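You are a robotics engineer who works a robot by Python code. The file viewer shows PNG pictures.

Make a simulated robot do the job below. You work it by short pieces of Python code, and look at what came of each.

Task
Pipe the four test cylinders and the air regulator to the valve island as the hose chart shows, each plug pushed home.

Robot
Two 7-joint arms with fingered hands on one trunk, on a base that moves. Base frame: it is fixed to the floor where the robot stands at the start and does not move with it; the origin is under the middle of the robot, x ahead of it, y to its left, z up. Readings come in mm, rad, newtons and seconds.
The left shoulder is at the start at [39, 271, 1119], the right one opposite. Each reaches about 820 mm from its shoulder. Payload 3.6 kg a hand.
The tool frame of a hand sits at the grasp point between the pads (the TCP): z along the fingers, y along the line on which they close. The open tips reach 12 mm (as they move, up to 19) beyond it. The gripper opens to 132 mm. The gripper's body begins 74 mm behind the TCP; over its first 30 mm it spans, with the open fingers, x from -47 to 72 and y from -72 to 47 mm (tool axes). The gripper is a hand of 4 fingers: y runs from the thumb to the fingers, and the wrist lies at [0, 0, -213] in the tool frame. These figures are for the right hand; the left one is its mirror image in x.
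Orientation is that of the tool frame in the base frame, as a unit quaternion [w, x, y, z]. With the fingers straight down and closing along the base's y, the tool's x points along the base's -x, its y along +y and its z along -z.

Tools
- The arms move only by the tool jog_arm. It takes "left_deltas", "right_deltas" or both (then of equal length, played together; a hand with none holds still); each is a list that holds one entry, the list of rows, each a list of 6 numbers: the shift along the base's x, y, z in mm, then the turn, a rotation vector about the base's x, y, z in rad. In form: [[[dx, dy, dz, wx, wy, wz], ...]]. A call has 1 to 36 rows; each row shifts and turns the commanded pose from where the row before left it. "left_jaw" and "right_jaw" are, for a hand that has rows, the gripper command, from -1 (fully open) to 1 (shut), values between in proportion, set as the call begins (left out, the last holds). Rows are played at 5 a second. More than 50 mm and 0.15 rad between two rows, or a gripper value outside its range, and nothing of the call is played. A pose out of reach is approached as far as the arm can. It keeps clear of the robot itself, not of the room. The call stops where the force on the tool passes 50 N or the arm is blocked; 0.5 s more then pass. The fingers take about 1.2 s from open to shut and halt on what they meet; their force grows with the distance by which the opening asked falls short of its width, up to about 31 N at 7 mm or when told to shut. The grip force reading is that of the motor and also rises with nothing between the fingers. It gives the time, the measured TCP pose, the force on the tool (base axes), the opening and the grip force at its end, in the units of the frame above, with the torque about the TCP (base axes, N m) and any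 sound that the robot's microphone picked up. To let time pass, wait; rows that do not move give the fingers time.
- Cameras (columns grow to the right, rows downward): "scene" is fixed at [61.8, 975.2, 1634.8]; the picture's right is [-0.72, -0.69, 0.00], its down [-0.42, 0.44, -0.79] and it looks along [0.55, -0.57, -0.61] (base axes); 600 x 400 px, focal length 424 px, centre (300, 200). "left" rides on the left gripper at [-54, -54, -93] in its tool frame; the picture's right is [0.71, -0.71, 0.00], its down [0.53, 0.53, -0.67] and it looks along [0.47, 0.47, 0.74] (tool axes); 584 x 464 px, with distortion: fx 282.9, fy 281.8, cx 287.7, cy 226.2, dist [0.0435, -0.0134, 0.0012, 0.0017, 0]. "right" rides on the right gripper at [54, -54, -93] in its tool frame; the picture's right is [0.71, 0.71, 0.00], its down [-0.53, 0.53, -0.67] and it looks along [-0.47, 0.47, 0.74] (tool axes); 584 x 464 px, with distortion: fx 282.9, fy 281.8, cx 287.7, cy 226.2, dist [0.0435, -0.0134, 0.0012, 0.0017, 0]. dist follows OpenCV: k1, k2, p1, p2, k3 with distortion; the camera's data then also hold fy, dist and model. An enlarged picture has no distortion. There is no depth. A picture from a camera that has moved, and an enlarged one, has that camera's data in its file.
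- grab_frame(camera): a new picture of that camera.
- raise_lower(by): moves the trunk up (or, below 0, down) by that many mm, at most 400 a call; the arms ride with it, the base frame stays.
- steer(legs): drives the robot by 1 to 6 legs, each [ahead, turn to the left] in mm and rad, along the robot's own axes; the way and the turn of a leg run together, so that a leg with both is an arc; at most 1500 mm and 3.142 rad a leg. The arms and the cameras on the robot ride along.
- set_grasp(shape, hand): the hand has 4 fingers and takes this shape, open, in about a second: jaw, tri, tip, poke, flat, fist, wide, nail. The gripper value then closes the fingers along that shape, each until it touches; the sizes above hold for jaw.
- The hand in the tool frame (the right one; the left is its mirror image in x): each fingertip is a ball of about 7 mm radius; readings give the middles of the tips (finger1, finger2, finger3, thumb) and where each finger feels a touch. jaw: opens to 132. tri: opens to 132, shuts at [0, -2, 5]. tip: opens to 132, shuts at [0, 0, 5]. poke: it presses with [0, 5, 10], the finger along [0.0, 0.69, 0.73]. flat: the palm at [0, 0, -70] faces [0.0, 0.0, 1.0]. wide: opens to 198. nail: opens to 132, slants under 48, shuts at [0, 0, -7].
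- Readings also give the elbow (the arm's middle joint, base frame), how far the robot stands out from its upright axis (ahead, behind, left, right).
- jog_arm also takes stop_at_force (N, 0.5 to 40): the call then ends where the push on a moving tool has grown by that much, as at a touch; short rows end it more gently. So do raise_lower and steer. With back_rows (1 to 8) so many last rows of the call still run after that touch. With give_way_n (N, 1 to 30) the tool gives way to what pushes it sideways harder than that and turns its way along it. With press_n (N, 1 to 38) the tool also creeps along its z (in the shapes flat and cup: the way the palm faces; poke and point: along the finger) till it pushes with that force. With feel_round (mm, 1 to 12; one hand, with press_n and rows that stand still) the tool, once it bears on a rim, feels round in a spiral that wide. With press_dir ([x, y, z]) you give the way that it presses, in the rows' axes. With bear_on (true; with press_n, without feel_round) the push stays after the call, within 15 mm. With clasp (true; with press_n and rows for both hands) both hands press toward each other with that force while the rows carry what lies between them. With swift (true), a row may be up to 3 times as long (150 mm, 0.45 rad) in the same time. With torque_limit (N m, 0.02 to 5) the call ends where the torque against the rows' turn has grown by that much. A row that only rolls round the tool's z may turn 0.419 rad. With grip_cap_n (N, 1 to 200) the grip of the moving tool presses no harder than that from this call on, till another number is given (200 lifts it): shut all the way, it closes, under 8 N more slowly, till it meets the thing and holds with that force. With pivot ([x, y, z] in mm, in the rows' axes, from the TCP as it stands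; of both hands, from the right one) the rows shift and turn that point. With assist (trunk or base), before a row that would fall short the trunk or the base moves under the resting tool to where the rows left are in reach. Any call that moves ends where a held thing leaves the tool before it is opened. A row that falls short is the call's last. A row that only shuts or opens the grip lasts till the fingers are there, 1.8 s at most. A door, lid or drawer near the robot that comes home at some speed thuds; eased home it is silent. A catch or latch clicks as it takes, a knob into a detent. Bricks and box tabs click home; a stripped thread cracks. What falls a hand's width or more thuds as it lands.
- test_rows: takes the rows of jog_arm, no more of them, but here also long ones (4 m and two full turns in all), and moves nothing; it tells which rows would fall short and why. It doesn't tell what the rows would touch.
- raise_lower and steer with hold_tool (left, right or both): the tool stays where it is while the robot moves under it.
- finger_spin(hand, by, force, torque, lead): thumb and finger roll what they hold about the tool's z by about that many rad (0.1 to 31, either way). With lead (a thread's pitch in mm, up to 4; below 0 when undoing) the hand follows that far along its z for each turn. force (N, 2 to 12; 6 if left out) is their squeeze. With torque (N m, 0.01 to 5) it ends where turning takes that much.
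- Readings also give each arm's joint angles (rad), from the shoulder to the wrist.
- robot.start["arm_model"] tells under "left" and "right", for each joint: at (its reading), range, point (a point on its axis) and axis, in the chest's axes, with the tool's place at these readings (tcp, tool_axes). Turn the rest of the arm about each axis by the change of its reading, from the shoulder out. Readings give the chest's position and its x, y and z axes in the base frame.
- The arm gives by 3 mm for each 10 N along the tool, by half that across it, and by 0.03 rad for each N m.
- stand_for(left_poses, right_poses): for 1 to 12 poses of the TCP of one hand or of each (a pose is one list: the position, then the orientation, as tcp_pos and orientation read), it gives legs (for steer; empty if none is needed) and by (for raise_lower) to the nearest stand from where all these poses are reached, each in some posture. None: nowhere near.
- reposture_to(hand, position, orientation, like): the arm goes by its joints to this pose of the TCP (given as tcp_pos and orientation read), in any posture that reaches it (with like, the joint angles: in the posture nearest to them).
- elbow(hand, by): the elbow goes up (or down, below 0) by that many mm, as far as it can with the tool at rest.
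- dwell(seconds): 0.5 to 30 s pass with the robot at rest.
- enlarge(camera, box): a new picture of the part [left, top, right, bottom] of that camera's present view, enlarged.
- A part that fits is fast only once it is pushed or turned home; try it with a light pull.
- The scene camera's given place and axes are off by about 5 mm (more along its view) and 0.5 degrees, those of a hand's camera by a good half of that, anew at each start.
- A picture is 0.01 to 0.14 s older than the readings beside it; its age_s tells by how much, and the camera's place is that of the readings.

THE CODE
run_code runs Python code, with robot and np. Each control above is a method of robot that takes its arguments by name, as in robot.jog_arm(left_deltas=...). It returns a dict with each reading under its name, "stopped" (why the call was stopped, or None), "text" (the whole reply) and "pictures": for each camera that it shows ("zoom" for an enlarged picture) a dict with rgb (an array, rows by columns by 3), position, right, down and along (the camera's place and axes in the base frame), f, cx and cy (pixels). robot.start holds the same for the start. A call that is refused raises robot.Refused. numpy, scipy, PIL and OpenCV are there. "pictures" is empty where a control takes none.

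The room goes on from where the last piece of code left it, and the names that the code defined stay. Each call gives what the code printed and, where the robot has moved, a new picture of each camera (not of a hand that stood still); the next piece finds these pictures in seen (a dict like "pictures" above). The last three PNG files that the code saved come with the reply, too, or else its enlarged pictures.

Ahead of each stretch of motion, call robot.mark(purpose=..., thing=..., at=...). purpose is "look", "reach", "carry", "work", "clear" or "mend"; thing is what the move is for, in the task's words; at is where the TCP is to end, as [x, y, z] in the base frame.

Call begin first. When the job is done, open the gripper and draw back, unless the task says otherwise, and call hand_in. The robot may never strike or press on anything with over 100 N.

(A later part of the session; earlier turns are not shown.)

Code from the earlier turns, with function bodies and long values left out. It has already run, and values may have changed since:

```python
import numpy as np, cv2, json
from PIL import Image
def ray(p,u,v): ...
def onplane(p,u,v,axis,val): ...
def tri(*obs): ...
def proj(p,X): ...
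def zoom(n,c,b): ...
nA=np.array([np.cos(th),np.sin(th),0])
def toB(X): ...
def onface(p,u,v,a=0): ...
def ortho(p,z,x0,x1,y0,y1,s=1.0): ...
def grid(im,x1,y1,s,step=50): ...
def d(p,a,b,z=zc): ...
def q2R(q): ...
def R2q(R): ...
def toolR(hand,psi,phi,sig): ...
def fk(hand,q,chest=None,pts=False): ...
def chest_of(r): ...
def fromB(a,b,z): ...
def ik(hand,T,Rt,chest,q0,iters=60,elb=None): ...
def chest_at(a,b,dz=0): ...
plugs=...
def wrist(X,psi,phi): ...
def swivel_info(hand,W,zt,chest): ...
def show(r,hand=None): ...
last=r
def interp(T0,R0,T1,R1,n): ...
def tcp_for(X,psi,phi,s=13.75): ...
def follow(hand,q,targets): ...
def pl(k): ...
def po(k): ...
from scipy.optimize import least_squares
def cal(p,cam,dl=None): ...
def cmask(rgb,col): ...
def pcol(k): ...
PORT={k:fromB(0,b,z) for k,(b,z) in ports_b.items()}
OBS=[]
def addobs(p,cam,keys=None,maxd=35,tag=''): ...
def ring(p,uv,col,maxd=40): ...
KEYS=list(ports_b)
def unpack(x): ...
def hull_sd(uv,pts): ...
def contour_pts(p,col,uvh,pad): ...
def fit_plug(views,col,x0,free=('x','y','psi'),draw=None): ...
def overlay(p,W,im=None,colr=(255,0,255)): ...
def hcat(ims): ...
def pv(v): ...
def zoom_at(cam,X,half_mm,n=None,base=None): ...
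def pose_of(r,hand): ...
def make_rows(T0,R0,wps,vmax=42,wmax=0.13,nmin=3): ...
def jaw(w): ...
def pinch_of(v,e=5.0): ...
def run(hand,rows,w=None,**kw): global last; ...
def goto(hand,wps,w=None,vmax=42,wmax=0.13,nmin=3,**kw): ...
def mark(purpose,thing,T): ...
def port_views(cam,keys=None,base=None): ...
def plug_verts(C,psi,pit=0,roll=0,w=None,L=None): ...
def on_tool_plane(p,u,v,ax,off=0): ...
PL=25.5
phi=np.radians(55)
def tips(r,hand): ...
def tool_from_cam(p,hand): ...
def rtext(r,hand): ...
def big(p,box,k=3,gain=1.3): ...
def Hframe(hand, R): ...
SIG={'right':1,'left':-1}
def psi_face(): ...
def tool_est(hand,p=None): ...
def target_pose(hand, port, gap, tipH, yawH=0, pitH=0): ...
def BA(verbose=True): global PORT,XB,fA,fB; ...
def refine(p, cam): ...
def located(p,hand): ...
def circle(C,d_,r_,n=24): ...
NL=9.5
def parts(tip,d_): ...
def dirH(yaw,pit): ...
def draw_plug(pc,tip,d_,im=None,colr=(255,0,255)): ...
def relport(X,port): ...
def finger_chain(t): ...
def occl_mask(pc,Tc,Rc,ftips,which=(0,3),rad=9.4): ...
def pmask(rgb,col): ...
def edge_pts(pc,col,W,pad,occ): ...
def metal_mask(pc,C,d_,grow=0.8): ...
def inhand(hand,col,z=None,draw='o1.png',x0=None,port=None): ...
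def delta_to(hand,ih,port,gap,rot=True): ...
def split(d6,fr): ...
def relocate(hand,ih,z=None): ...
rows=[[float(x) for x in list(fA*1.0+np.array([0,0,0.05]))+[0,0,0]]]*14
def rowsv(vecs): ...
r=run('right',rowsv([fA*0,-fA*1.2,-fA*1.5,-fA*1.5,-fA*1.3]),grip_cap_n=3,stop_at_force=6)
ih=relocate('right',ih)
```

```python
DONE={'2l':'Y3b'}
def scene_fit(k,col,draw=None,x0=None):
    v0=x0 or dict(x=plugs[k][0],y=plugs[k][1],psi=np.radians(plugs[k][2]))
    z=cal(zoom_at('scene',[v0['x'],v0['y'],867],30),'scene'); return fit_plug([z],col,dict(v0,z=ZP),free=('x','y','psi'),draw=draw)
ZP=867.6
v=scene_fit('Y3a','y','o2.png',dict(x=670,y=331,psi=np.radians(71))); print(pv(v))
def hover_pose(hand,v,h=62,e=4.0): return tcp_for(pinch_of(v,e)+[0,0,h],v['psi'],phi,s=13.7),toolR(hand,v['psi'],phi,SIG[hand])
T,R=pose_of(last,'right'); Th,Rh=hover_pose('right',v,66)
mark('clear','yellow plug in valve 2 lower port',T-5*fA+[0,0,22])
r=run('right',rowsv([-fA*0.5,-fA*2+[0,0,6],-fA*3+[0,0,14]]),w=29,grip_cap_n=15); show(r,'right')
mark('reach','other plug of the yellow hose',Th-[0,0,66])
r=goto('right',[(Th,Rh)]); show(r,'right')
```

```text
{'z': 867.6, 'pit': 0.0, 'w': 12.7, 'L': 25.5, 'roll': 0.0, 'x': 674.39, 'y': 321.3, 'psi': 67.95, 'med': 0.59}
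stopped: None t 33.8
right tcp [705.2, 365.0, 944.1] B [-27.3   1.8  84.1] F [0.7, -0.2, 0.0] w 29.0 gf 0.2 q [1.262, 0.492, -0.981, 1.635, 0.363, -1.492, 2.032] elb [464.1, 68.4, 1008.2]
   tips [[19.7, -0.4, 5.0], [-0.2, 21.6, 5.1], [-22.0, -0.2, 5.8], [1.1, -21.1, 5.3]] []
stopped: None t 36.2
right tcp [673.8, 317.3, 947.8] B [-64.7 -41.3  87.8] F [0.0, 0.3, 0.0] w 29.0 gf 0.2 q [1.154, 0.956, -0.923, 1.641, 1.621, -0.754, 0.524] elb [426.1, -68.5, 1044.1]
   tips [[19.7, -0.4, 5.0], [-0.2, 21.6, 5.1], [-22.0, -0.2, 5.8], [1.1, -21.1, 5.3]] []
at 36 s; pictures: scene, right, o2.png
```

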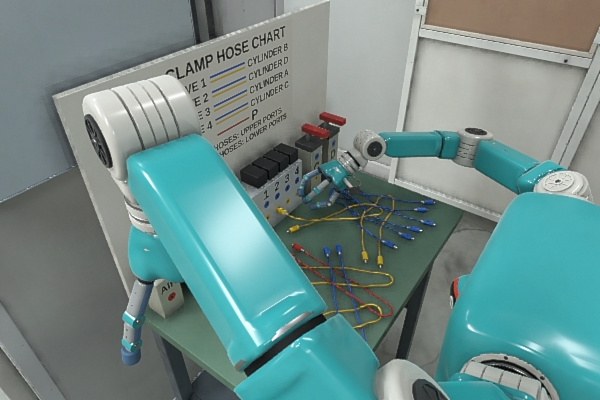

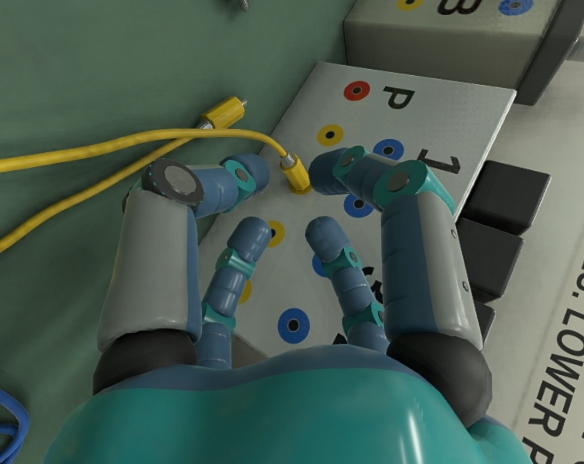

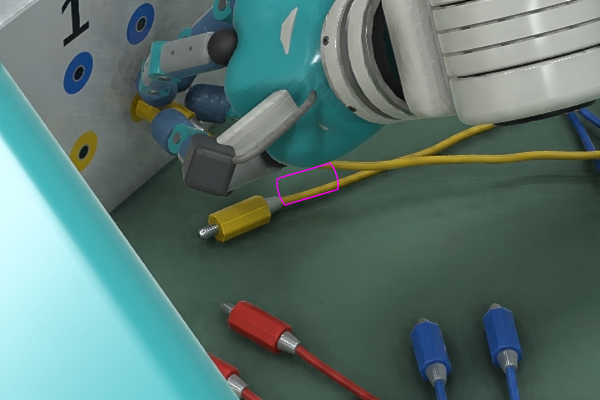

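```python
def table_fit(views,col,v0,free=('x','y','psi'),draw=None,occs=None):
    v=dict(z=ZP,pit=0,roll=0.0); v.update({k:v0[k] for k in v0 if k in('x','y','z','psi','pit','roll')})
    def V(v): return plug_verts(np.array([v['x'],v['y'],v['z']]),v['psi'],v['pit'],v['roll'])
    fr=list(free)+['roll']
    for pad,fs in ((6,1.5),(2.5,0.5),(1.2,0.25)):
        data=[]; W,d_=V(v); C=np.array([v['x'],v['y'],v['z']])
        for i,p in enumerate(views):
            sc=p['f']/((C-p['position'])@p['along']); occ=metal_mask(p,C,d_)
            if occs and occs[i] is not None: occ=occ|occs[i]
            pts=edge_pts(p,col,W,pad*sc,occ)
            if len(pts)>8: data.append((p,pts,sc))
        if not data: print('no plug found'); v['med']=9; return v
        def res(x):
            u=dict(v); u.update(zip(fr,x)); W=V(u)[0]; out=[]
            for p,pts,sc in data:
                e=hull_sd(proj(p,W),pts)/sc/fs; out.append(np.sign(e)*np.sqrt(np.log1p(e*e))*np.sqrt(60/len(pts))*min(1,sc/5))
            return np.concatenate(out)
        ss=[least_squares(res,[v[k] for k in free]+[ro],x_scale=[0.05 if k in('psi','pit','roll') else 1 for k in fr]) for ro in ((0.01,0.26,-0.26) if pad<2 else (0.01,))]
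        s=min(ss,key=lambda s:s.cost); v.update(zip(fr,s.x))
    W,d_=V(v); v['med']=max(float(np.median(np.abs(hull_sd(proj(p,W),pts)/sc))) for p,pts,sc in data); v['n']=sum(len(d[1]) for d in data)
    if draw:
        C=np.array([v['x'],v['y'],v['z']]); ims=[]
        for p in views:
            im=np.clip(p['rgb']*1.25,0,255).astype(np.uint8); overlay(p,W,im); P_=parts(C+d_*(PL/2+NL),d_); overlay(p,P_[0],im); overlay(p,P_[2],im); ims.append(im)
        Image.fromarray(hcat(ims)).save(draw)
    return v
def guess(p,rear,front):
    a=onplane(p,*rear,2,ZP); b=onplane(p,*front,2,ZP); c=(a+b)/2; return dict(x=c[0],y=c[1],psi=np.arctan2(*(b-a)[1::-1]))
port_views('right'); BA(False)
g0=guess(cal(seen['right'],'right'),(209,119),(239,104)); print(pv(g0))
zr=zoom_at('right',[g0['x'],g0['y'],ZP],25); zs=zoom_at('scene',[g0['x'],g0['y'],ZP],25)
pc=located(zr,'right')[0]
print(pv(table_fit([pc,cal(zs,'scene')],'y',g0,free=('x','y','z','psi'))))
v=table_fit([pc],'y',g0); print(pv(v),toB([v['x'],v['y'],v['z']])); table_fit([pc,cal(zs,'scene')],'y',v,draw='o1.png')
zs2=zoom('s2','scene',[262,175,382,255]); Image.fromarray(big(zs2,(0,0,600,400),2,1.1)).save('o2.png')
```

```text
right [('P', [0.8, -0.3]), ('1l', [0.9, -0.2]), ('4u', [1.0, -0.3])]
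{'x': 679.49, 'y': 364.95, 'psi': 70.94}
{'z': 868.41, 'pit': 0.0, 'roll': -13.45, 'x': 679.76, 'y': 360.89, 'psi': 76.7, 'med': 0.2, 'n': 518.0}
{'z': 867.6, 'pit': 0.0, 'roll': -11.63, 'x': 680.41, 'y': 361.51, 'psi': 76.56, 'med': 0.08, 'n': 415.0} [-52.3   1.7   7.6]
at 36 s; pictures: o1.png, o2.png
```

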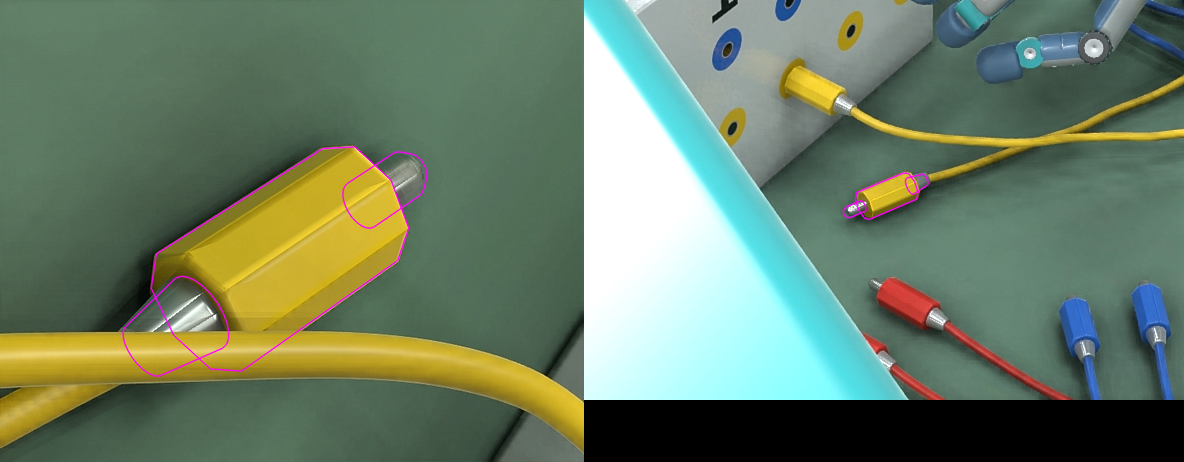

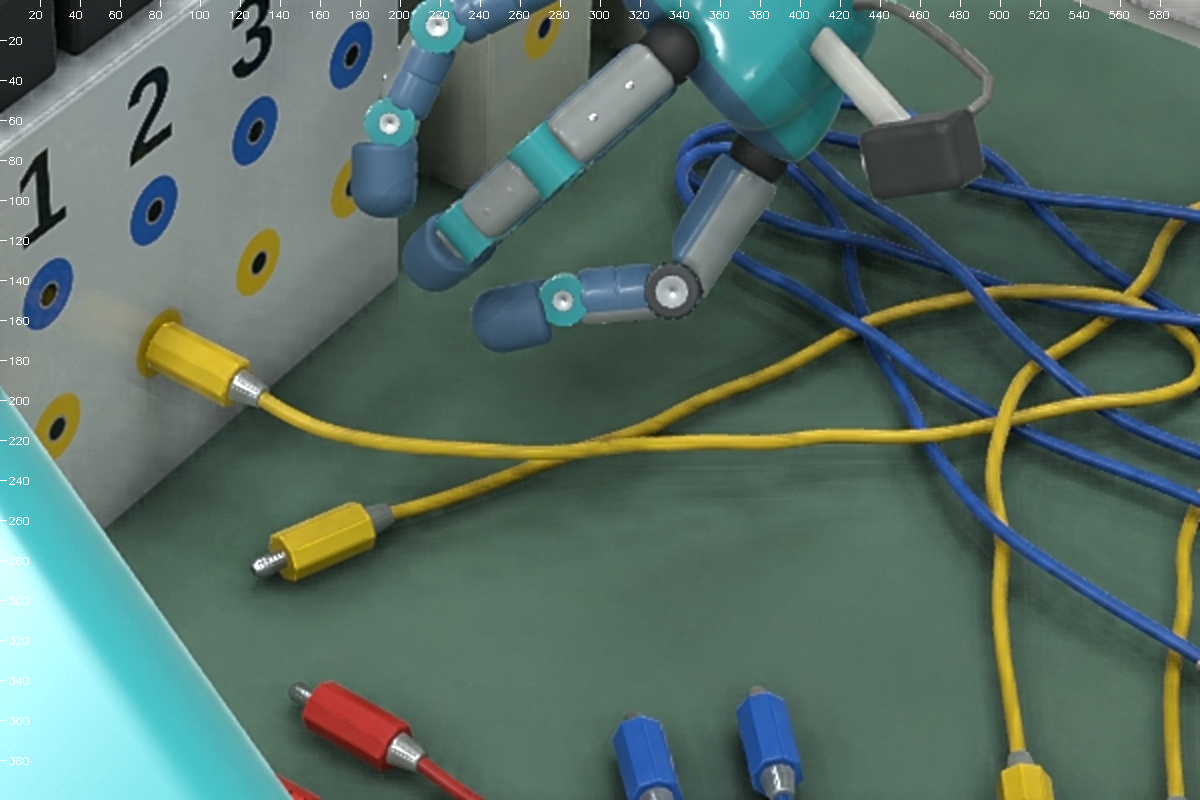

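```python
def dens(pl_,n=200):
    from scipy.interpolate import splprep,splev
    pl_=np.array(pl_,float); t,_=splprep(pl_.T,s=0,k=min(3,len(pl_)-1)); return np.array(splev(np.linspace(0,1,n),t)).T
def hose3d(p1,pl1,p2,pl2):
    R2=[ray(p2,*q_) for q_ in dens(pl2)]; out=[]
    for q_ in pl1:
        o,d1=ray(p1,*q_); best=None
        for o2,d2 in R2:
            n=np.cross(d1,d2); dist=abs((o2-o)@n)/np.linalg.norm(n)
            t=np.cross(o2-o,d2)@n/(n@n); X=o+t*d1
            if 858<X[2]<1010 and (best is None or dist<best[0]): best=(dist,X)
        if best: out.append(best[1]); print(toB(best[1]),round(best[0],1))
    return np.array(out)
g=robot.grab_frame(camera='right')['pictures']['right']; pc=located(g,'right')[0]; s2=cal(zs2,'scene')
print('seated'); H1=hose3d(pc,[(283,152),(270,141),(240,133),(200,133),(150,136),(100,146),(50,159),(2,165)],s2,[(131,200),(155,212),(185,221),(230,225),(280,225),(330,221),(380,220),(420,218),(470,217),(510,209),(550,201)])
print('free')
for q_ in [(195,134),(160,153),(120,177),(80,196),(40,219),(2,247)]: print(toB(onplane(pc,*q_,2,863.5)))
for q_ in [(197,256),(240,241),(280,227),(325,214),(345,202),(385,186),(420,167),(460,153)]: print('s',toB(onplane(s2,*q_,2,863.5)))
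```

```text
seated
[-34.3   0.9  47.6] 0.2
[-47.3  -2.   44.8] 0.2
[-64.3 -12.5  38.7] 0.2
[-81.1 -28.4  34.3] 0.2
[-97.4 -45.2  31.1] 0.1
[-108.2  -60.2   28. ] 0.2
[-115.9  -73.4   24.4] 0.1
[-123.8  -82.4   22.6] 0.3
free
[-57.8 -18.9   3.5]
[-68.7 -41.8   3.5]
[-78.3 -64.4   3.5]
[-87.7 -81.5   3.5]
[-94.6 -97.3   3.5]
[ -98.8 -112.7    3.5]
s [-58.2 -24.4   3.5]
s [-69.9 -48.6   3.5]
s [-81.  -71.6   3.5]
s [-95.  -95.8   3.5]
s [ -98.2 -111.3    3.5]
s [-108.8 -136.8    3.5]
s [-115.8 -163.5    3.5]
s [-127.8 -188.4    3.5]
at 36 s; pictures: none, as the robot has not moved
```

```python
ph2=np.radians(30); ps2=np.radians(74)
Xh=fromB(-78.3,-64.4,0); Xh[2]=861+9
Rg=toolR('right',ps2,ph2,1); Tg=tcp_for(Xh+[0,0,8],ps2,ph2,s=6.0)
mark('mend','draw the yellow plug out from under the seated hose',Tg+fromB(-88,-143,0)-fromB(-78.3,-64.4,0))
r=goto('right',[(Tg,Rg)],w=3,vmax=25); show(r,'right'); print(tips(r,'right'))
Image.fromarray(hcat([zoom('s2','scene',[272,180,372,250])['rgb'],zoom('rh','right',[190,110,390,270])['rgb']])).save('o2.png')
```

```text
stopped: None t 37.9
right tcp [663.8, 293.6, 885.0] B [-77.8 -63.4  25. ] F [0.6, -1.0, -0.1] w 3.6 gf 0.0 q [1.314, 0.873, -1.108, 1.478, 1.634, -1.1, 0.459] elb [451.8, -33.2, 1065.3]
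   tips [[9.1, 0.1, 6.1], [0.1, 8.9, 5.4], [-9.1, -0.4, 5.9], [0.1, -8.6, 6.1]] []
[[660.2 303.7 882.9]
 [672.1 299.7 883.5]
 [668.9 289.1 876.6]
 [657.3 293.3 876.7]]
at 38 s; pictures: scene, right, o2.png
```

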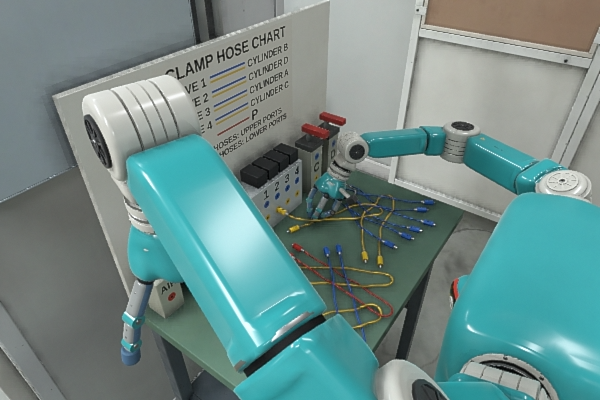

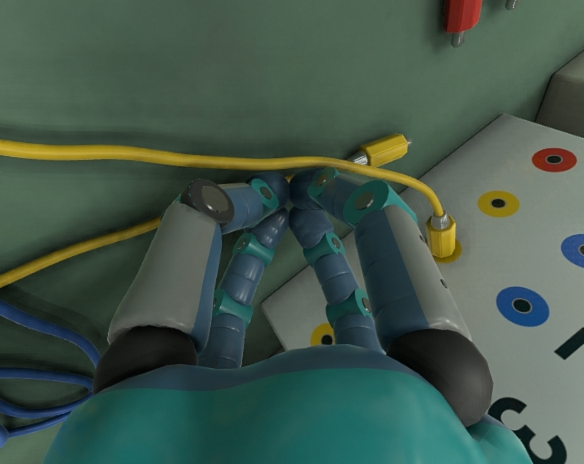

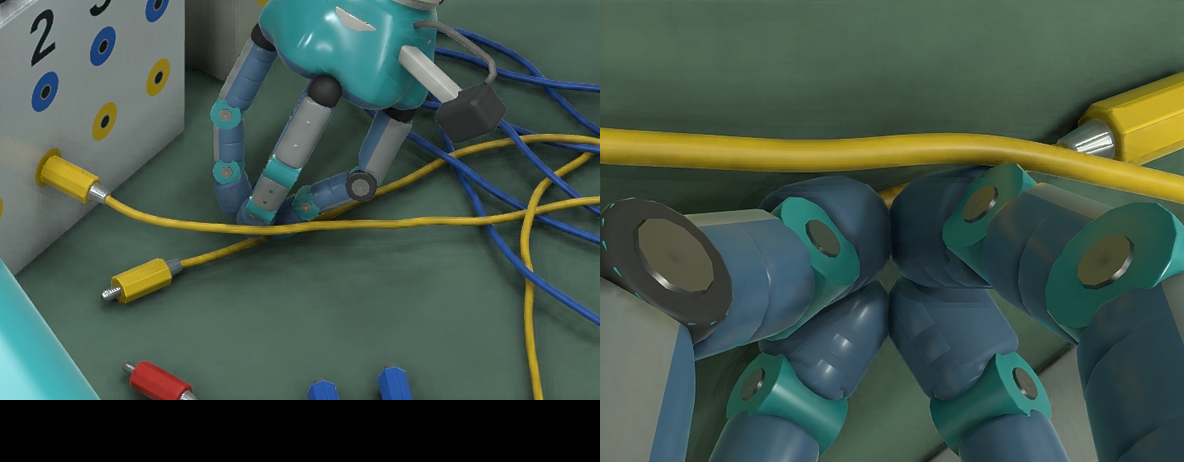

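```python
r=run('right',rowsv([[0,0,-2.5],[0,0,-2]]+[[0,0,-1]]*9),stop_at_force=2); rtext(r,'right'); print(tips(r,'right')[2:])
dd=fromB(-88,-143,0)-fromB(-78.3,-64.4,0)
r=run('right',rowsv([dd*f for f in (0,0.05,0.1,0.13,0.14,0.14,0.14,0.13,0.11,0.06)]),press_n=3,press_dir=[0,0,-1]); rtext(r,'right'); print(tips(r,'right')[2:])
Image.fromarray(zoom('s2','scene',[272,175,412,265])['rgb']).save('o2.png')
```

```text
time_s: 40.5
right_tcp_pos: [663.4, 291.3, 875.9]
right_orientation: [-0.063, 0.493, 0.831, 0.251]
right_wrist_force: [0.5, 0.3, 0.3]
right_torque: [0.02, -0.01, 0.03]
right_grip_width: 2.4
right_finger_force: 0.0
right_shape: jaw
right_fingertips: [[9.1, 0.1, 6.1], [0.1, 8.9, 5.4], [-9.1, -0.4, 5.9], [0.5, -8.7, 4.4]]
right_touch: [-, -, -, [-0.9, -6.8, 8.9]]
right_joint angles: [1.295, 0.871, -1.11, 1.48, 1.623, -1.086, 0.456]
right_elbow: [449.3, -34.4, 1060.1]
right joints allow a turn about the tool's z of: [2.618, -3.316]
stopped in row 10 (right hand): the force on the tool changed by as much as was asked; the commanded pose now lies on the row's line, as far along as the tool got
[[668.5 286.8 867.4]
 [656.4 290.4 869.2]]
time_s: 42.9
right_tcp_pos: [663.4, 212.7, 875.8]
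right_orientation: [-0.063, 0.492, 0.831, 0.252]
right_wrist_force: [0.6, 1.2, 4.0]
right_torque: [0.03, 0.0, 0.0]
right_grip_width: 2.8
right_finger_force: 0.1
right_shape: jaw
right_fingertips: [[9.1, 0.1, 6.1], [0.1, 8.9, 5.4], [-8.1, 0.2, 5.5], [0.5, -8.7, 4.4]]
right_touch: [-, -, -, [-2.6, -7.9, 11.4]]
right_joint angles: [1.196, 1.044, -1.04, 1.538, 1.702, -1.105, 0.307]
right_elbow: [420.7, -85.9, 1060.6]
right joints allow a turn about the tool's z of: [2.793, -3.316]
[[668.5 209.1 868.3]
 [656.4 211.8 869.1]]
at 43 s; pictures: scene, right, o2.png
```

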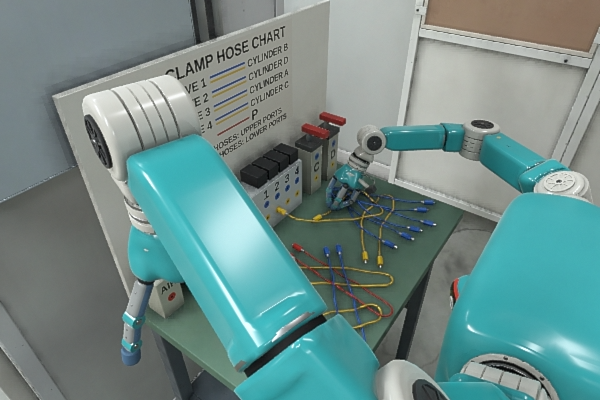

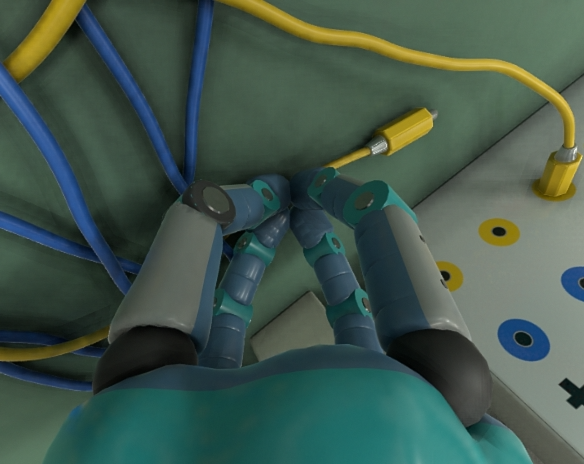

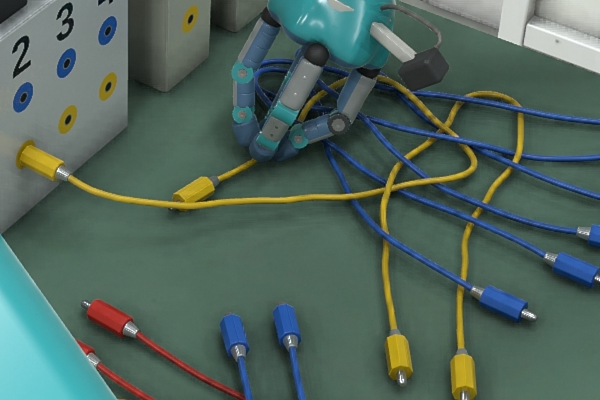

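```python
def look_plug(hand,col,g0,draw='o1.png',scene=False,ports=True):
    base=robot.grab_frame(camera=hand)['pictures'][hand]
    zr=zoom_at(hand,[g0['x'],g0['y'],ZP],26,base=base); pc,Tc,Rc,n=located(zr,hand)
    occ=occl_mask(pc,Tc,Rc,last[hand+'_fingertips'],which=(0,1,2,3),rad=10.5)
    v=table_fit([pc],col,g0,draw=draw,occs=[occ]); print(pv(v),'B',toB([v['x'],v['y'],v['z']])); v['Tc']=Tc; v['Rc']=Rc
    return v
def pv(v): return {k:round(float(np.degrees(x) if k in('psi','pit','roll') else x),2) for k,x in v.items() if np.isscalar(x)}
g0=guess(cal(seen['right'],'right'),(384,143),(426,120)); v=look_plug('right','y',g0,None)
T,R=pose_of(last,'right'); Th,Rh=hover_pose('right',v,62)
mark('reach','other plug of the yellow hose',Th-[0,0,62])
r=goto('right',[(T+[0,0,35],R),(Th,Rh)],w=29,vmax=30); show(r,'right')
```

```text
{'z': 867.6, 'pit': 0.0, 'roll': 26.83, 'x': 664.36, 'y': 284.67, 'psi': 87.26, 'med': 0.04, 'n': 455.0} B [-78.4 -72.4   7.6]
stopped: None t 44.6
right tcp [664.0, 280.2, 939.7] B [-79.4 -76.8  79.7] F [0.0, 0.0, -0.4] w 28.7 gf 0.0 q [1.093, 0.918, -0.787, 1.408, 2.012, -1.068, -0.117] elb [428.2, -68.8, 1026.3]
   tips [[21.0, -0.3, 6.1], [-0.6, 21.8, 6.3], [-21.2, -0.3, 5.4], [-0.1, -19.9, 5.2]] []
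at 45 s; pictures: scene, right, 203_zoom.png
```

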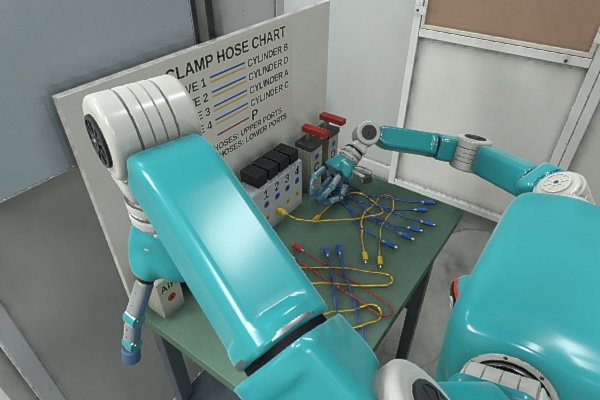

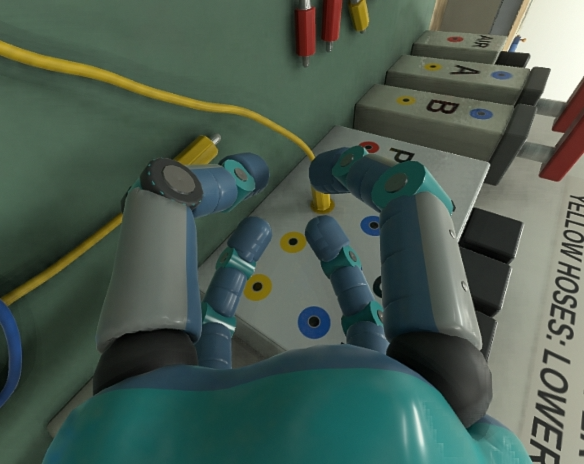

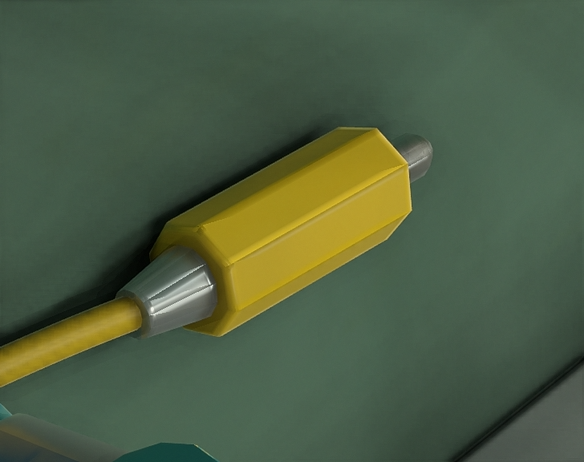

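```python
port_views('right'); v=look_plug('right','y',v,'o1.png')
zs=cal(zoom_at('scene',[v['x'],v['y'],ZP],25),'scene'); print(pv(table_fit([zs],'y',v,draw='o2.png')))
```

```text
right [('AIR', [-1.0, 2.4]), ('Al', [-0.9, 2.3]), ('Bl', [-0.7, 2.1]), ('3l', [-0.6, 2.2]), ('4l', [-0.5, 2.3]), ('4u', [-0.5, 2.3])]
{'z': 867.6, 'pit': 0.0, 'roll': -13.04, 'x': 664.98, 'y': 290.07, 'psi': 103.33, 'med': 0.05, 'n': 242.0} B [-77.1 -67.1   7.6]
{'z': 867.6, 'pit': 0.0, 'roll': -6.86, 'x': 665.5, 'y': 289.16, 'psi': 103.47, 'med': 0.2, 'n': 72.0}
at 45 s; pictures: o1.png, o2.png
```

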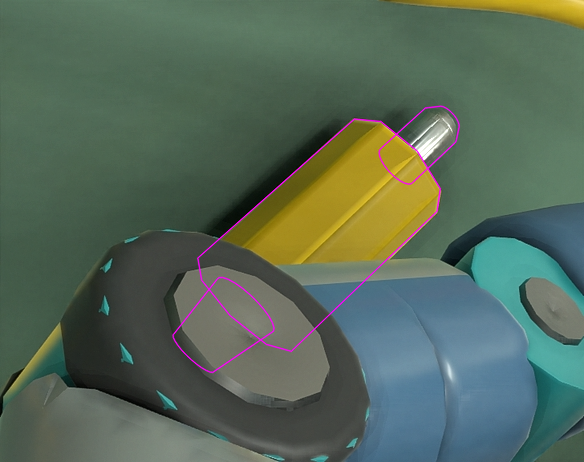

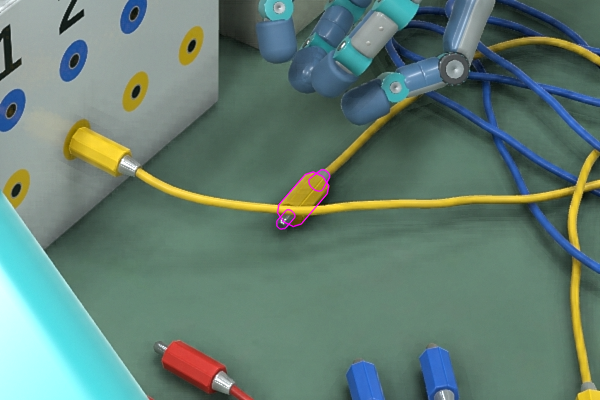

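```python
def descend(hand,v,e=4.5,dpsi=0,thing='plug'):
    psi=v['psi']+dpsi; Rg=toolR(hand,psi,phi,SIG[hand]); Tg=tcp_for(pinch_of(v,e),psi,phi,s=13.7)
    mark('reach',thing,Tg)
    rows=make_rows(v['Tc'],v['Rc'],[(Tg+[0,0,17],Rg)],vmax=22); r=run(hand,rows,w=29)
    Te,Re=tool_est(hand); d=Tg-Te; print('above: err',d)
    if abs(d[0])<0.8: d[0]*=0.5
    if abs(d[1])<0.8: d[1]*=0.5
    h=max(-d[2]-2.0,3)
    rows=rowsv([[d[0],d[1],-h*0.3],[0,0,-h*0.3],[0,0,-h*0.25],[0,0,-h*0.15]]+[[0,0,-1.0]]*8)
    r=run(hand,rows,stop_at_force=2.5); print(r['stopped']); Te,Re=tool_est(hand)
    print('down: tcp-target',Te-Tg,'F',r[hand+'_wrist_force'],'touch',r.get(hand+'_touch'),'rear tips z',(Te+np.array(r[hand+'_fingertips'])@Re.T)[2:,2])
    return r
def shut(hand,cap=15):
    r=run(hand,rowsv([[0,0,-0.8],[0,0,0],[0,0,0]]),w=0,grip_cap_n=cap)
    print('shut: w',r[hand+'_grip_width'],'gf',r[hand+'_finger_force'],'tips',r[hand+'_fingertips'],'touch',r.get(hand+'_touch'),'F',r[hand+'_wrist_force']); return r
r=descend('right',v,e=5.0,dpsi=np.radians(-7),thing='other plug of the yellow hose')
Image.fromarray(hcat([zoom('s2','scene',[285,150,405,240])['rgb'],zoom('rh','right',[215,135,335,240])['rgb']])).save('o2.png')
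```

```text
above: err [ -2.   -0.  -19.3]
stopped in row 7 (right hand): the force on the tool changed by as much as was asked; the commanded pose now lies on the row's line, as far along as the tool got
down: tcp-target [0.6 0.5 1.9] F [0.2, 1.0, 1.7] touch [None, None, [-38.1, -4.2, -3.3], None] rear tips z [868.7 869.1]
at 48 s; pictures: scene, right, o2.png
```

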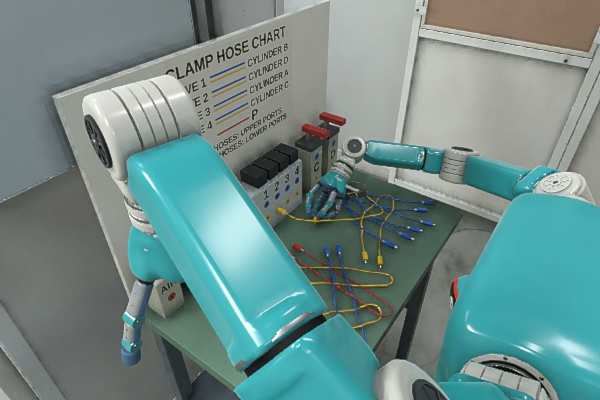

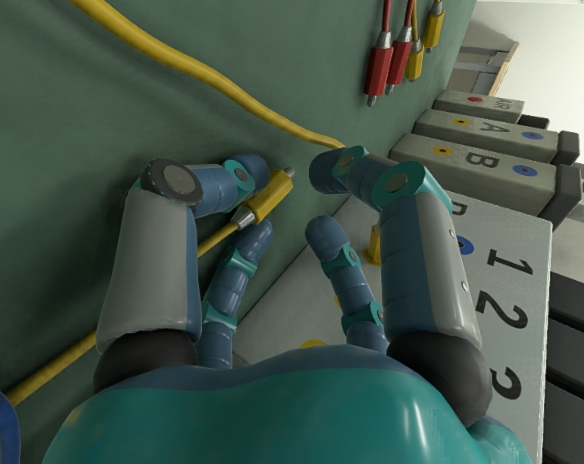

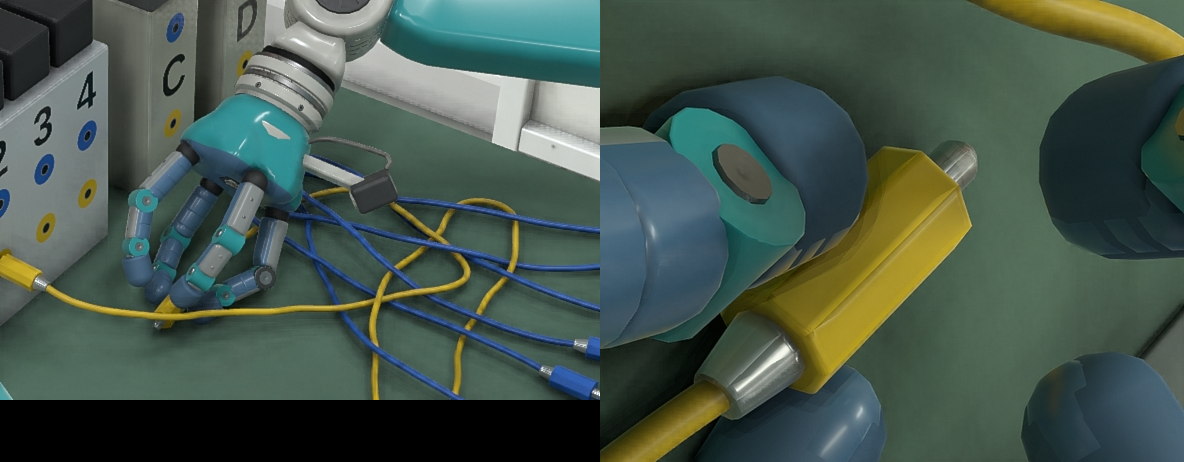

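```python
TIP0=np.array([27.0,0.3,-13.0])
def carry(hand,port,lift=50,via=(),gap=13,thing='',w0=None):
    T,R=pose_of(last,hand); Tg,Rg=target_pose(hand,port,gap,TIP0*[1,SIG[hand],1])
    mark('carry',thing,Tg)
    wps=[(T+[0,0,lift*0.6],R)]+list(via)+[(Tg,Rg)]
    rows=make_rows(T,R,wps,vmax=32,wmax=0.12); t=robot.test_rows(**{hand+'_deltas':[rows[:36]]})['text']
    if not t.startswith('every row'): print(t); return None
    r=goto(hand,wps,vmax=32,wmax=0.12)
    print('carried:',r['stopped'],'w',r[hand+'_grip_width'],'gf',r[hand+'_finger_force'],'tips',r[hand+'_fingertips'][2:],'F',r[hand+'_wrist_force'],'q',r[hand+'_joint angles'],'elbow',r[hand+'_elbow'])
    return r
def midway(hand,port,f,z,a=None):
    T,R=pose_of(last,hand); Tg,Rg=target_pose(hand,port,13,TIP0); Tm,Rm=interp(T,R,Tg,Rg,100)[int(f*100)-1]
    Tm=Tm.copy(); Tm[2]=z
    if a is not None: Tm=Tm+nA*(a-toB(Tm)[0])
    return (Tm,Rm)
def aim(hand,port,col):
    port_views(hand); BA(False)
    ih=inhand(hand,col,port=port); print('tip rel port',relport(ih['tip'],port)); return ih
r=shut('right')
if r['right_finger_force']>5:
    r=carry('right','Dl',lift=60,via=[midway('right','Dl',0.4,945,-80)],thing='yellow plug to cylinder D lower port')
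    ih=aim('right','Dl','y')
```

```text
shut: w 15.3 gf 6.2 tips [[7.4, 0.0, 6.8], [0.0, 6.8, 6.2], [-17.3, -0.1, 5.3], [0.4, -17.6, 5.5]] touch [None, None, [-13.5, -4.0, 5.3], [-3.5, -14.6, 6.2]] F [0.4, -0.1, 0.2]
carried: None w 14.8 gf 14.7 tips [[-14.3, 0.3, 3.9], [-0.1, -14.8, 4.9]] F [0.4, 1.0, 0.4] q [0.927, 1.227, -0.833, 1.873, 0.656, -0.988, 1.819] elbow [366.3, -149.9, 1043.4]
right [('Du', [-0.6, 1.2])]
inhand e 4.9 lat 0.2 up -2.5 yaw 3.2 pit 4.4 roll -19 tipH [ 27.7   1.9 -11.1] n 183 med 0.07 rings 1 mid [ -2.3   0.  -10.9]
tip rel port [-13.2   1.9   2.9]
at 53 s; pictures: scene, right, o1.png
```

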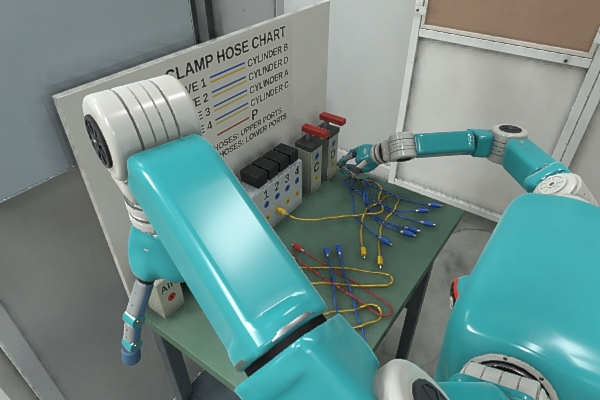

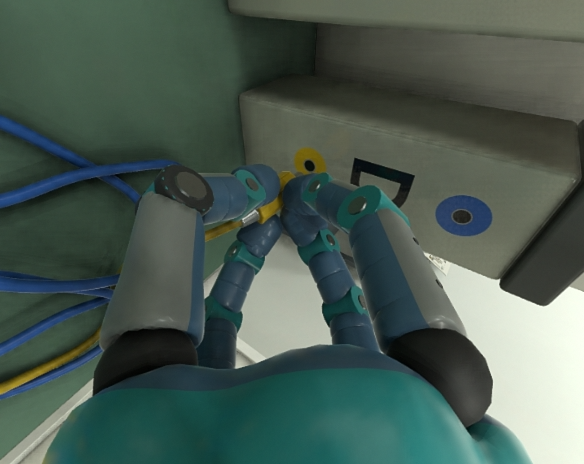

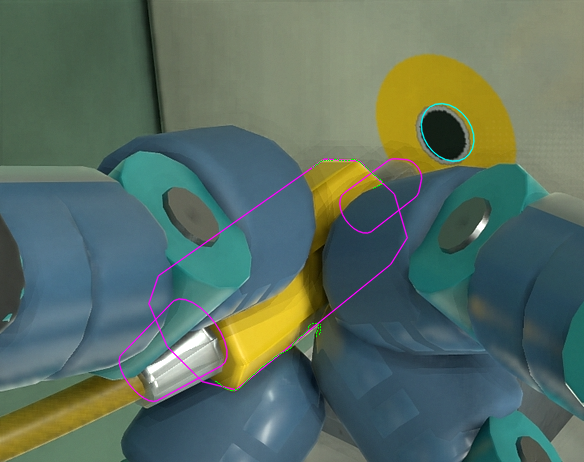

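```python
def ring2(pc,k,rad=(3.85,9.7)):
    m=cmask(cv2.GaussianBlur(pc['rgb'],(3,3),0),pcol(k)).astype(np.uint8)
    cs,_=cv2.findContours(cv2.resize(m,None,fx=2,fy=2,interpolation=cv2.INTER_NEAREST),cv2.RETR_LIST,cv2.CHAIN_APPROX_NONE); cs=[c for c in cs if len(c)>40]
    if not cs: return None
    pts=(np.vstack([c[:,0] for c in cs]).astype(float)[::2]+0.5)/2
    D=np.outer((pts[:,0]-pc['cx'])/pc['f'],pc['right'])+np.outer((pts[:,1]-pc['cy'])/pc['f'],pc['down'])+pc['along']
    X=pc['position']+D*(((PORT[k]-pc['position'])@fA)/(D@fA))[:,None]-PORT[k]; Y=np.stack([X@fB,X[:,2]],1); Y=Y[np.linalg.norm(Y,axis=1)<16]
    if len(Y)<30: return None
    gx=np.arange(-5,5.1,0.25); G=np.stack(np.meshgrid(gx,gx),-1).reshape(-1,2); rr=np.linalg.norm(Y[None]-G[:,None],axis=2)
    c=G[(np.exp(-(rr-rad[0])**2/0.18)*2+np.exp(-(rr-rad[1])**2/0.18)).sum(1).argmax()]
    for it in range(2):
        rr=np.linalg.norm(Y-c,axis=1); i0=np.abs(rr-rad[0])<0.5; i1=np.abs(rr-rad[1])<0.5
        s=least_squares(lambda x:np.r_[np.linalg.norm(Y[i0]-x[:2],axis=1)-rad[0]*x[2]+x[3],np.linalg.norm(Y[i1]-x[:2],axis=1)-rad[1]*x[2]-x[3],(x[2]-1)*60,x[3]*8],[*c,1,0],loss='cauchy',f_scale=0.15); c=s.x[:2]
    cov=lambda i:len(np.unique((np.arctan2(*(Y[i]-c).T)//0.1745).astype(int)))/36
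    if cov(i1)<0.45 or cov(i0)<0.4: return None
    return proj(pc,PORT[k]+c[0]*fB+[0,0,c[1]])[0],c,cov(i0),cov(i1),s.x[2]
def port_views(cam,keys=None,base=None):
    base=base or robot.grab_frame(camera=cam)['pictures'][cam]; pc=cal(base,cam); got=[]
    H,W=base['rgb'].shape[:2]
    for k in (keys or KEYS):
        if k in DONE: continue
        if any(c==cam and kk==k and np.allclose(q['position'],base['position'],atol=0.06) for c,q,kk,uv in OBS): continue
        c=PORT[k]-pc['position']
        if c@pc['along']<40 or (c@pc['along'])/np.linalg.norm(c)<0.6 or (c@fA)/np.linalg.norm(c)<0.2: continue
        uv=proj(pc,PORT[k])[0]
        if not(8<uv[0]<W-8 and 8<uv[1]<H-8): continue
        u,v_=int(uv[0]),int(uv[1]); 
        if cmask(base['rgb'][max(0,v_-14):v_+14,max(0,u-14):u+14],pcol(k)).sum()<8: continue
        z=zoom_at(cam,PORT[k],16,base=base); b=ring2(cal(z,cam),k)
        if b: OBS.append((cam,{a:x for a,x in z.items() if a!='rgb'},k,b[0])); got.append((k,np.round(b[1],1).tolist(),round(b[3],1),round(b[4],2)))
    print(cam,got); return got
port_views('right'); BA()
ih=inhand('right','y',port='Dl'); print(relport(ih['tip'],'Dl'))
```

```text
right []
rms 0.37 n 92 views 15
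scene [-0.4 -3.2  9.6] [ 0.2 -3.2  0.9] sd [1.9 1.8 2.1]
right [-0.7  0.1 -1.7] [1.2 2.7 2.1] sd [0.8 0.5 0.7]
left [ 0.  0. -0.] [0. 0. 0.] sd [2.5 2.5 3.5]
bench [1.8819, 1.199, 0.0086, 5.6413, 44.048, 45.0449, 75.1457] sd [0.464, 0.38, 0.002, 1.004, 0.065, 0.084, 0.142]
[-1.5 -0.8  0.1  1.2  0.8  0.   0.  -0.  -0.   0. ]
viewerr rms [0.3 0.6 0.4 0.7 0.5 0.6]
inhand e 4.9 lat 0.2 up -2.4 yaw 2.9 pit 4.2 roll -19 tipH [ 27.7   1.7 -11.1] n 186 med 0.07 rings 1 mid [ -2.3   0.  -10.9]
[-12.9   1.7   2.9]
at 53 s; pictures: o1.png
```

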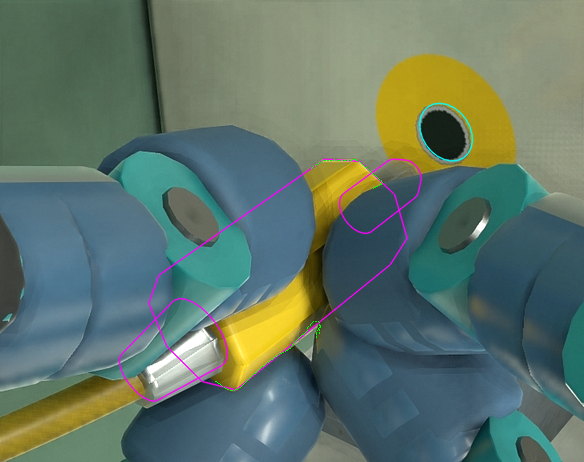

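```python
for k in ('Dl','Du'):
    pc=cal(zoom_at('right',PORT[k],16),'right'); m=cmask(pc['rgb'],pcol(k)).astype(np.uint8)
    cs,_=cv2.findContours(m,cv2.RETR_LIST,cv2.CHAIN_APPROX_NONE)
    for c in cs:
        if len(c)>40:
            Y=np.array([relport(onface(pc,*(q_+0.5),a=toB(PORT[k])[0]),k) for q_ in c[::6,0]]); print(k,len(c),Y.min(0),Y.max(0))
    print(ring2(pc,k)); Image.fromarray(np.hstack([pc['rgb'],np.dstack([m*255]*3)])).save('o%s.png'%k)
```

```text
Dl 199 [ -0.3 -38.8 -28.9] [ -0.2 -28.2 -20.2]
Dl 339 [ -0.2 -27.5 -22.1] [-0.1 -9.4 -9.6]
Dl 216 [-0.  -5.3 -4.6] [0.  2.7 3.3]
Dl 533 [ -0.1  -7.8 -10.6] [0.1 9.1 9.6]
None
Du 112 [-0.  -1.6 -8.1] [-0.  -0.1 -6.5]
Du 347 [-0.  -5.5 -4.5] [0.  3.  3.9]
Du 68 [-0.  -0.  -7.2] [ 0.   1.3 -6. ]
Du 1288 [ -0.1 -11.  -10.2] [0.1 9.  9.8]
(array([287.6, 239.4]), array([-1. , -0.1]), 0.8611111111111112, 1.0277777777777777, np.float64(1.03192190066269))
at 53 s; pictures: oDl.png, oDu.png
```

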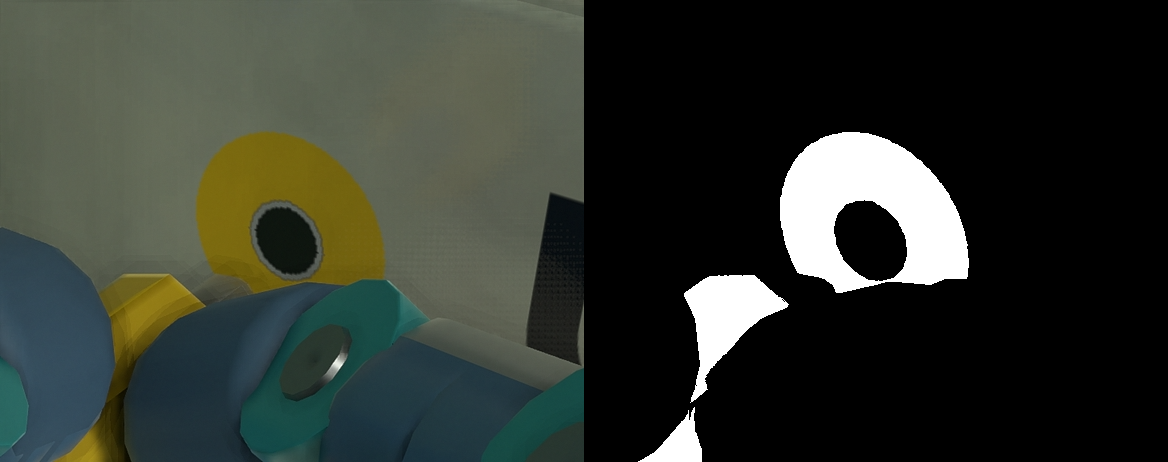

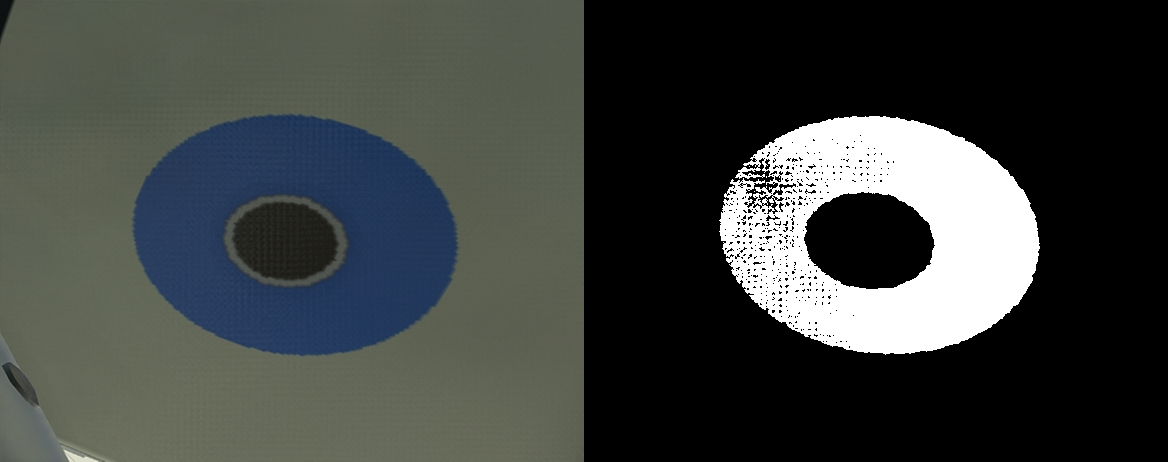

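```python
def cmask(rgb,col):
    hsv=cv2.cvtColor(np.ascontiguousarray(rgb),cv2.COLOR_RGB2HSV); H,S_,V=[hsv[...,i].astype(int) for i in range(3)]
    if col=='y': return (H>17)&(H<34)&(S_>130)&(V>50)
    if col=='b': return (H>104)&(H<120)&(S_>120)&(V>35)
    return ((H<8)|(H>172))&(S_>120)&(V>40)
ring2.__defaults__=((4.0,10.0),)
port_views('right'); BA(False)
ih=inhand('right','y',port='Dl',draw=None); print(relport(ih['tip'],'Dl'))
def feel(hand,ih,port,depth=5.0,thing=''):
    d6=delta_to(hand,ih,port,3.0); mark('work',thing,ih['Tc']+d6[:3]+13*fA)
    n=int(np.ceil((3+depth)/1.4)); rows=split(d6,[.4,.4,.2])+rowsv([fA*(3+depth)/n]*n)
    r=run(hand,rows,stop_at_force=4); print('feel:',r['stopped'],'F',r[hand+'_wrist_force'],heard(r))
    port_views(hand); ih=relocate(hand,ih); print('tip rel port',relport(ih['tip'],port))
    Image.fromarray(draw_plug(ih['pc'],ih['tip'],ih['d'])).save('o1.png'); return ih
def heard(r): return [l for l in r['text'].split('\n') if l.startswith('heard')]
ih=feel('right',ih,'Dl',thing='push the yellow plug into cylinder D lower port')
```

```text
right [('Dl', [-1.2, -0.5], 0.7, np.float64(1.01))]
inhand e 4.8 lat 0.2 up -2.5 yaw 3.0 pit 4.3 roll -18 tipH [ 27.8   1.8 -11.1] n 184 med 0.07 rings 2 mid [ -2.3   0.  -10.9]
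[-12.5   1.7   2.9]
feel: None F [-2.7, 0.4, 0.0] []
right [('Dl', [0.4, 0.8], 0.5, np.float64(0.97)), ('Du', [0.4, 0.0], 1.0, np.float64(0.99))]
tip rel port [ 3.1 -0.4  0.5]
at 55 s; pictures: scene, right, o1.png
```

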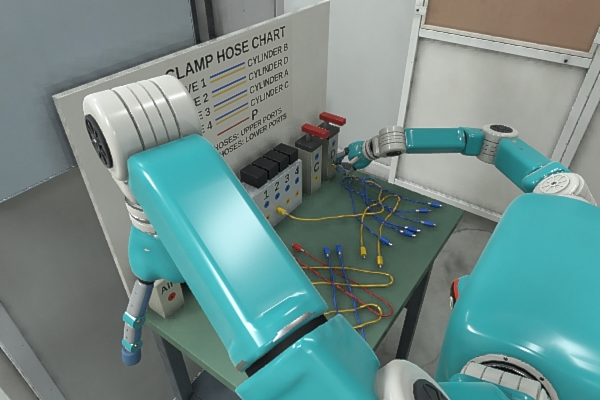

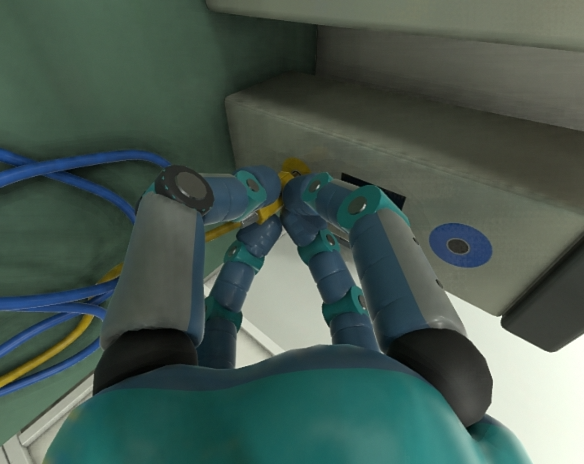

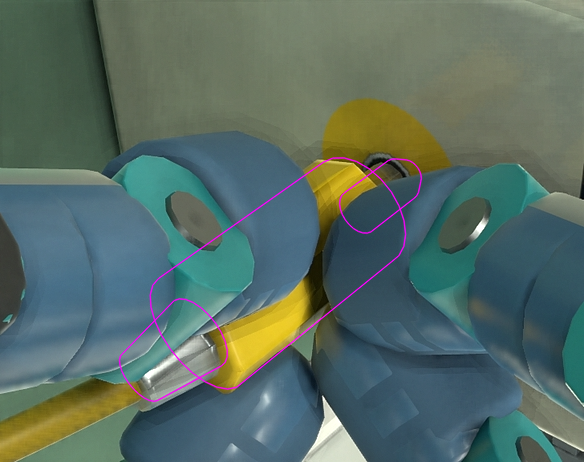

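```python
def press(hand,ih,port,dist=11.0,lim=14):
    n=int(np.ceil(dist/1.4)); r=run(hand,rowsv([fA*dist/n]*n),stop_at_force=lim); F=np.array(r[hand+'_wrist_force'])
    print('press:',r['stopped'],'F',F,heard(r),'gf',r[hand+'_finger_force'])
    port_views(hand,keys=[k for k in KEYS if k!=port]); ih=relocate(hand,ih); print('tip rel port',relport(ih['tip'],port))
    Image.fromarray(draw_plug(ih['pc'],PORT[port]+fA*NL,fA)).save('o1.png'); ih['snap']=any('snap' in h_ or 'click' in h_ for h_ in heard(r)); ih['F']=float(-F@fA); return ih
ih=press('right',ih,'Dl')
```

```text
press: None F [-9.  -1.1  1. ] ['heard: snap'] gf 14.7
right [('Du', [2.9, -0.8], 0.8, np.float64(0.98))]
tip rel port [11.4 -0.   0.7]
at 57 s; pictures: scene, right, o1.png
```

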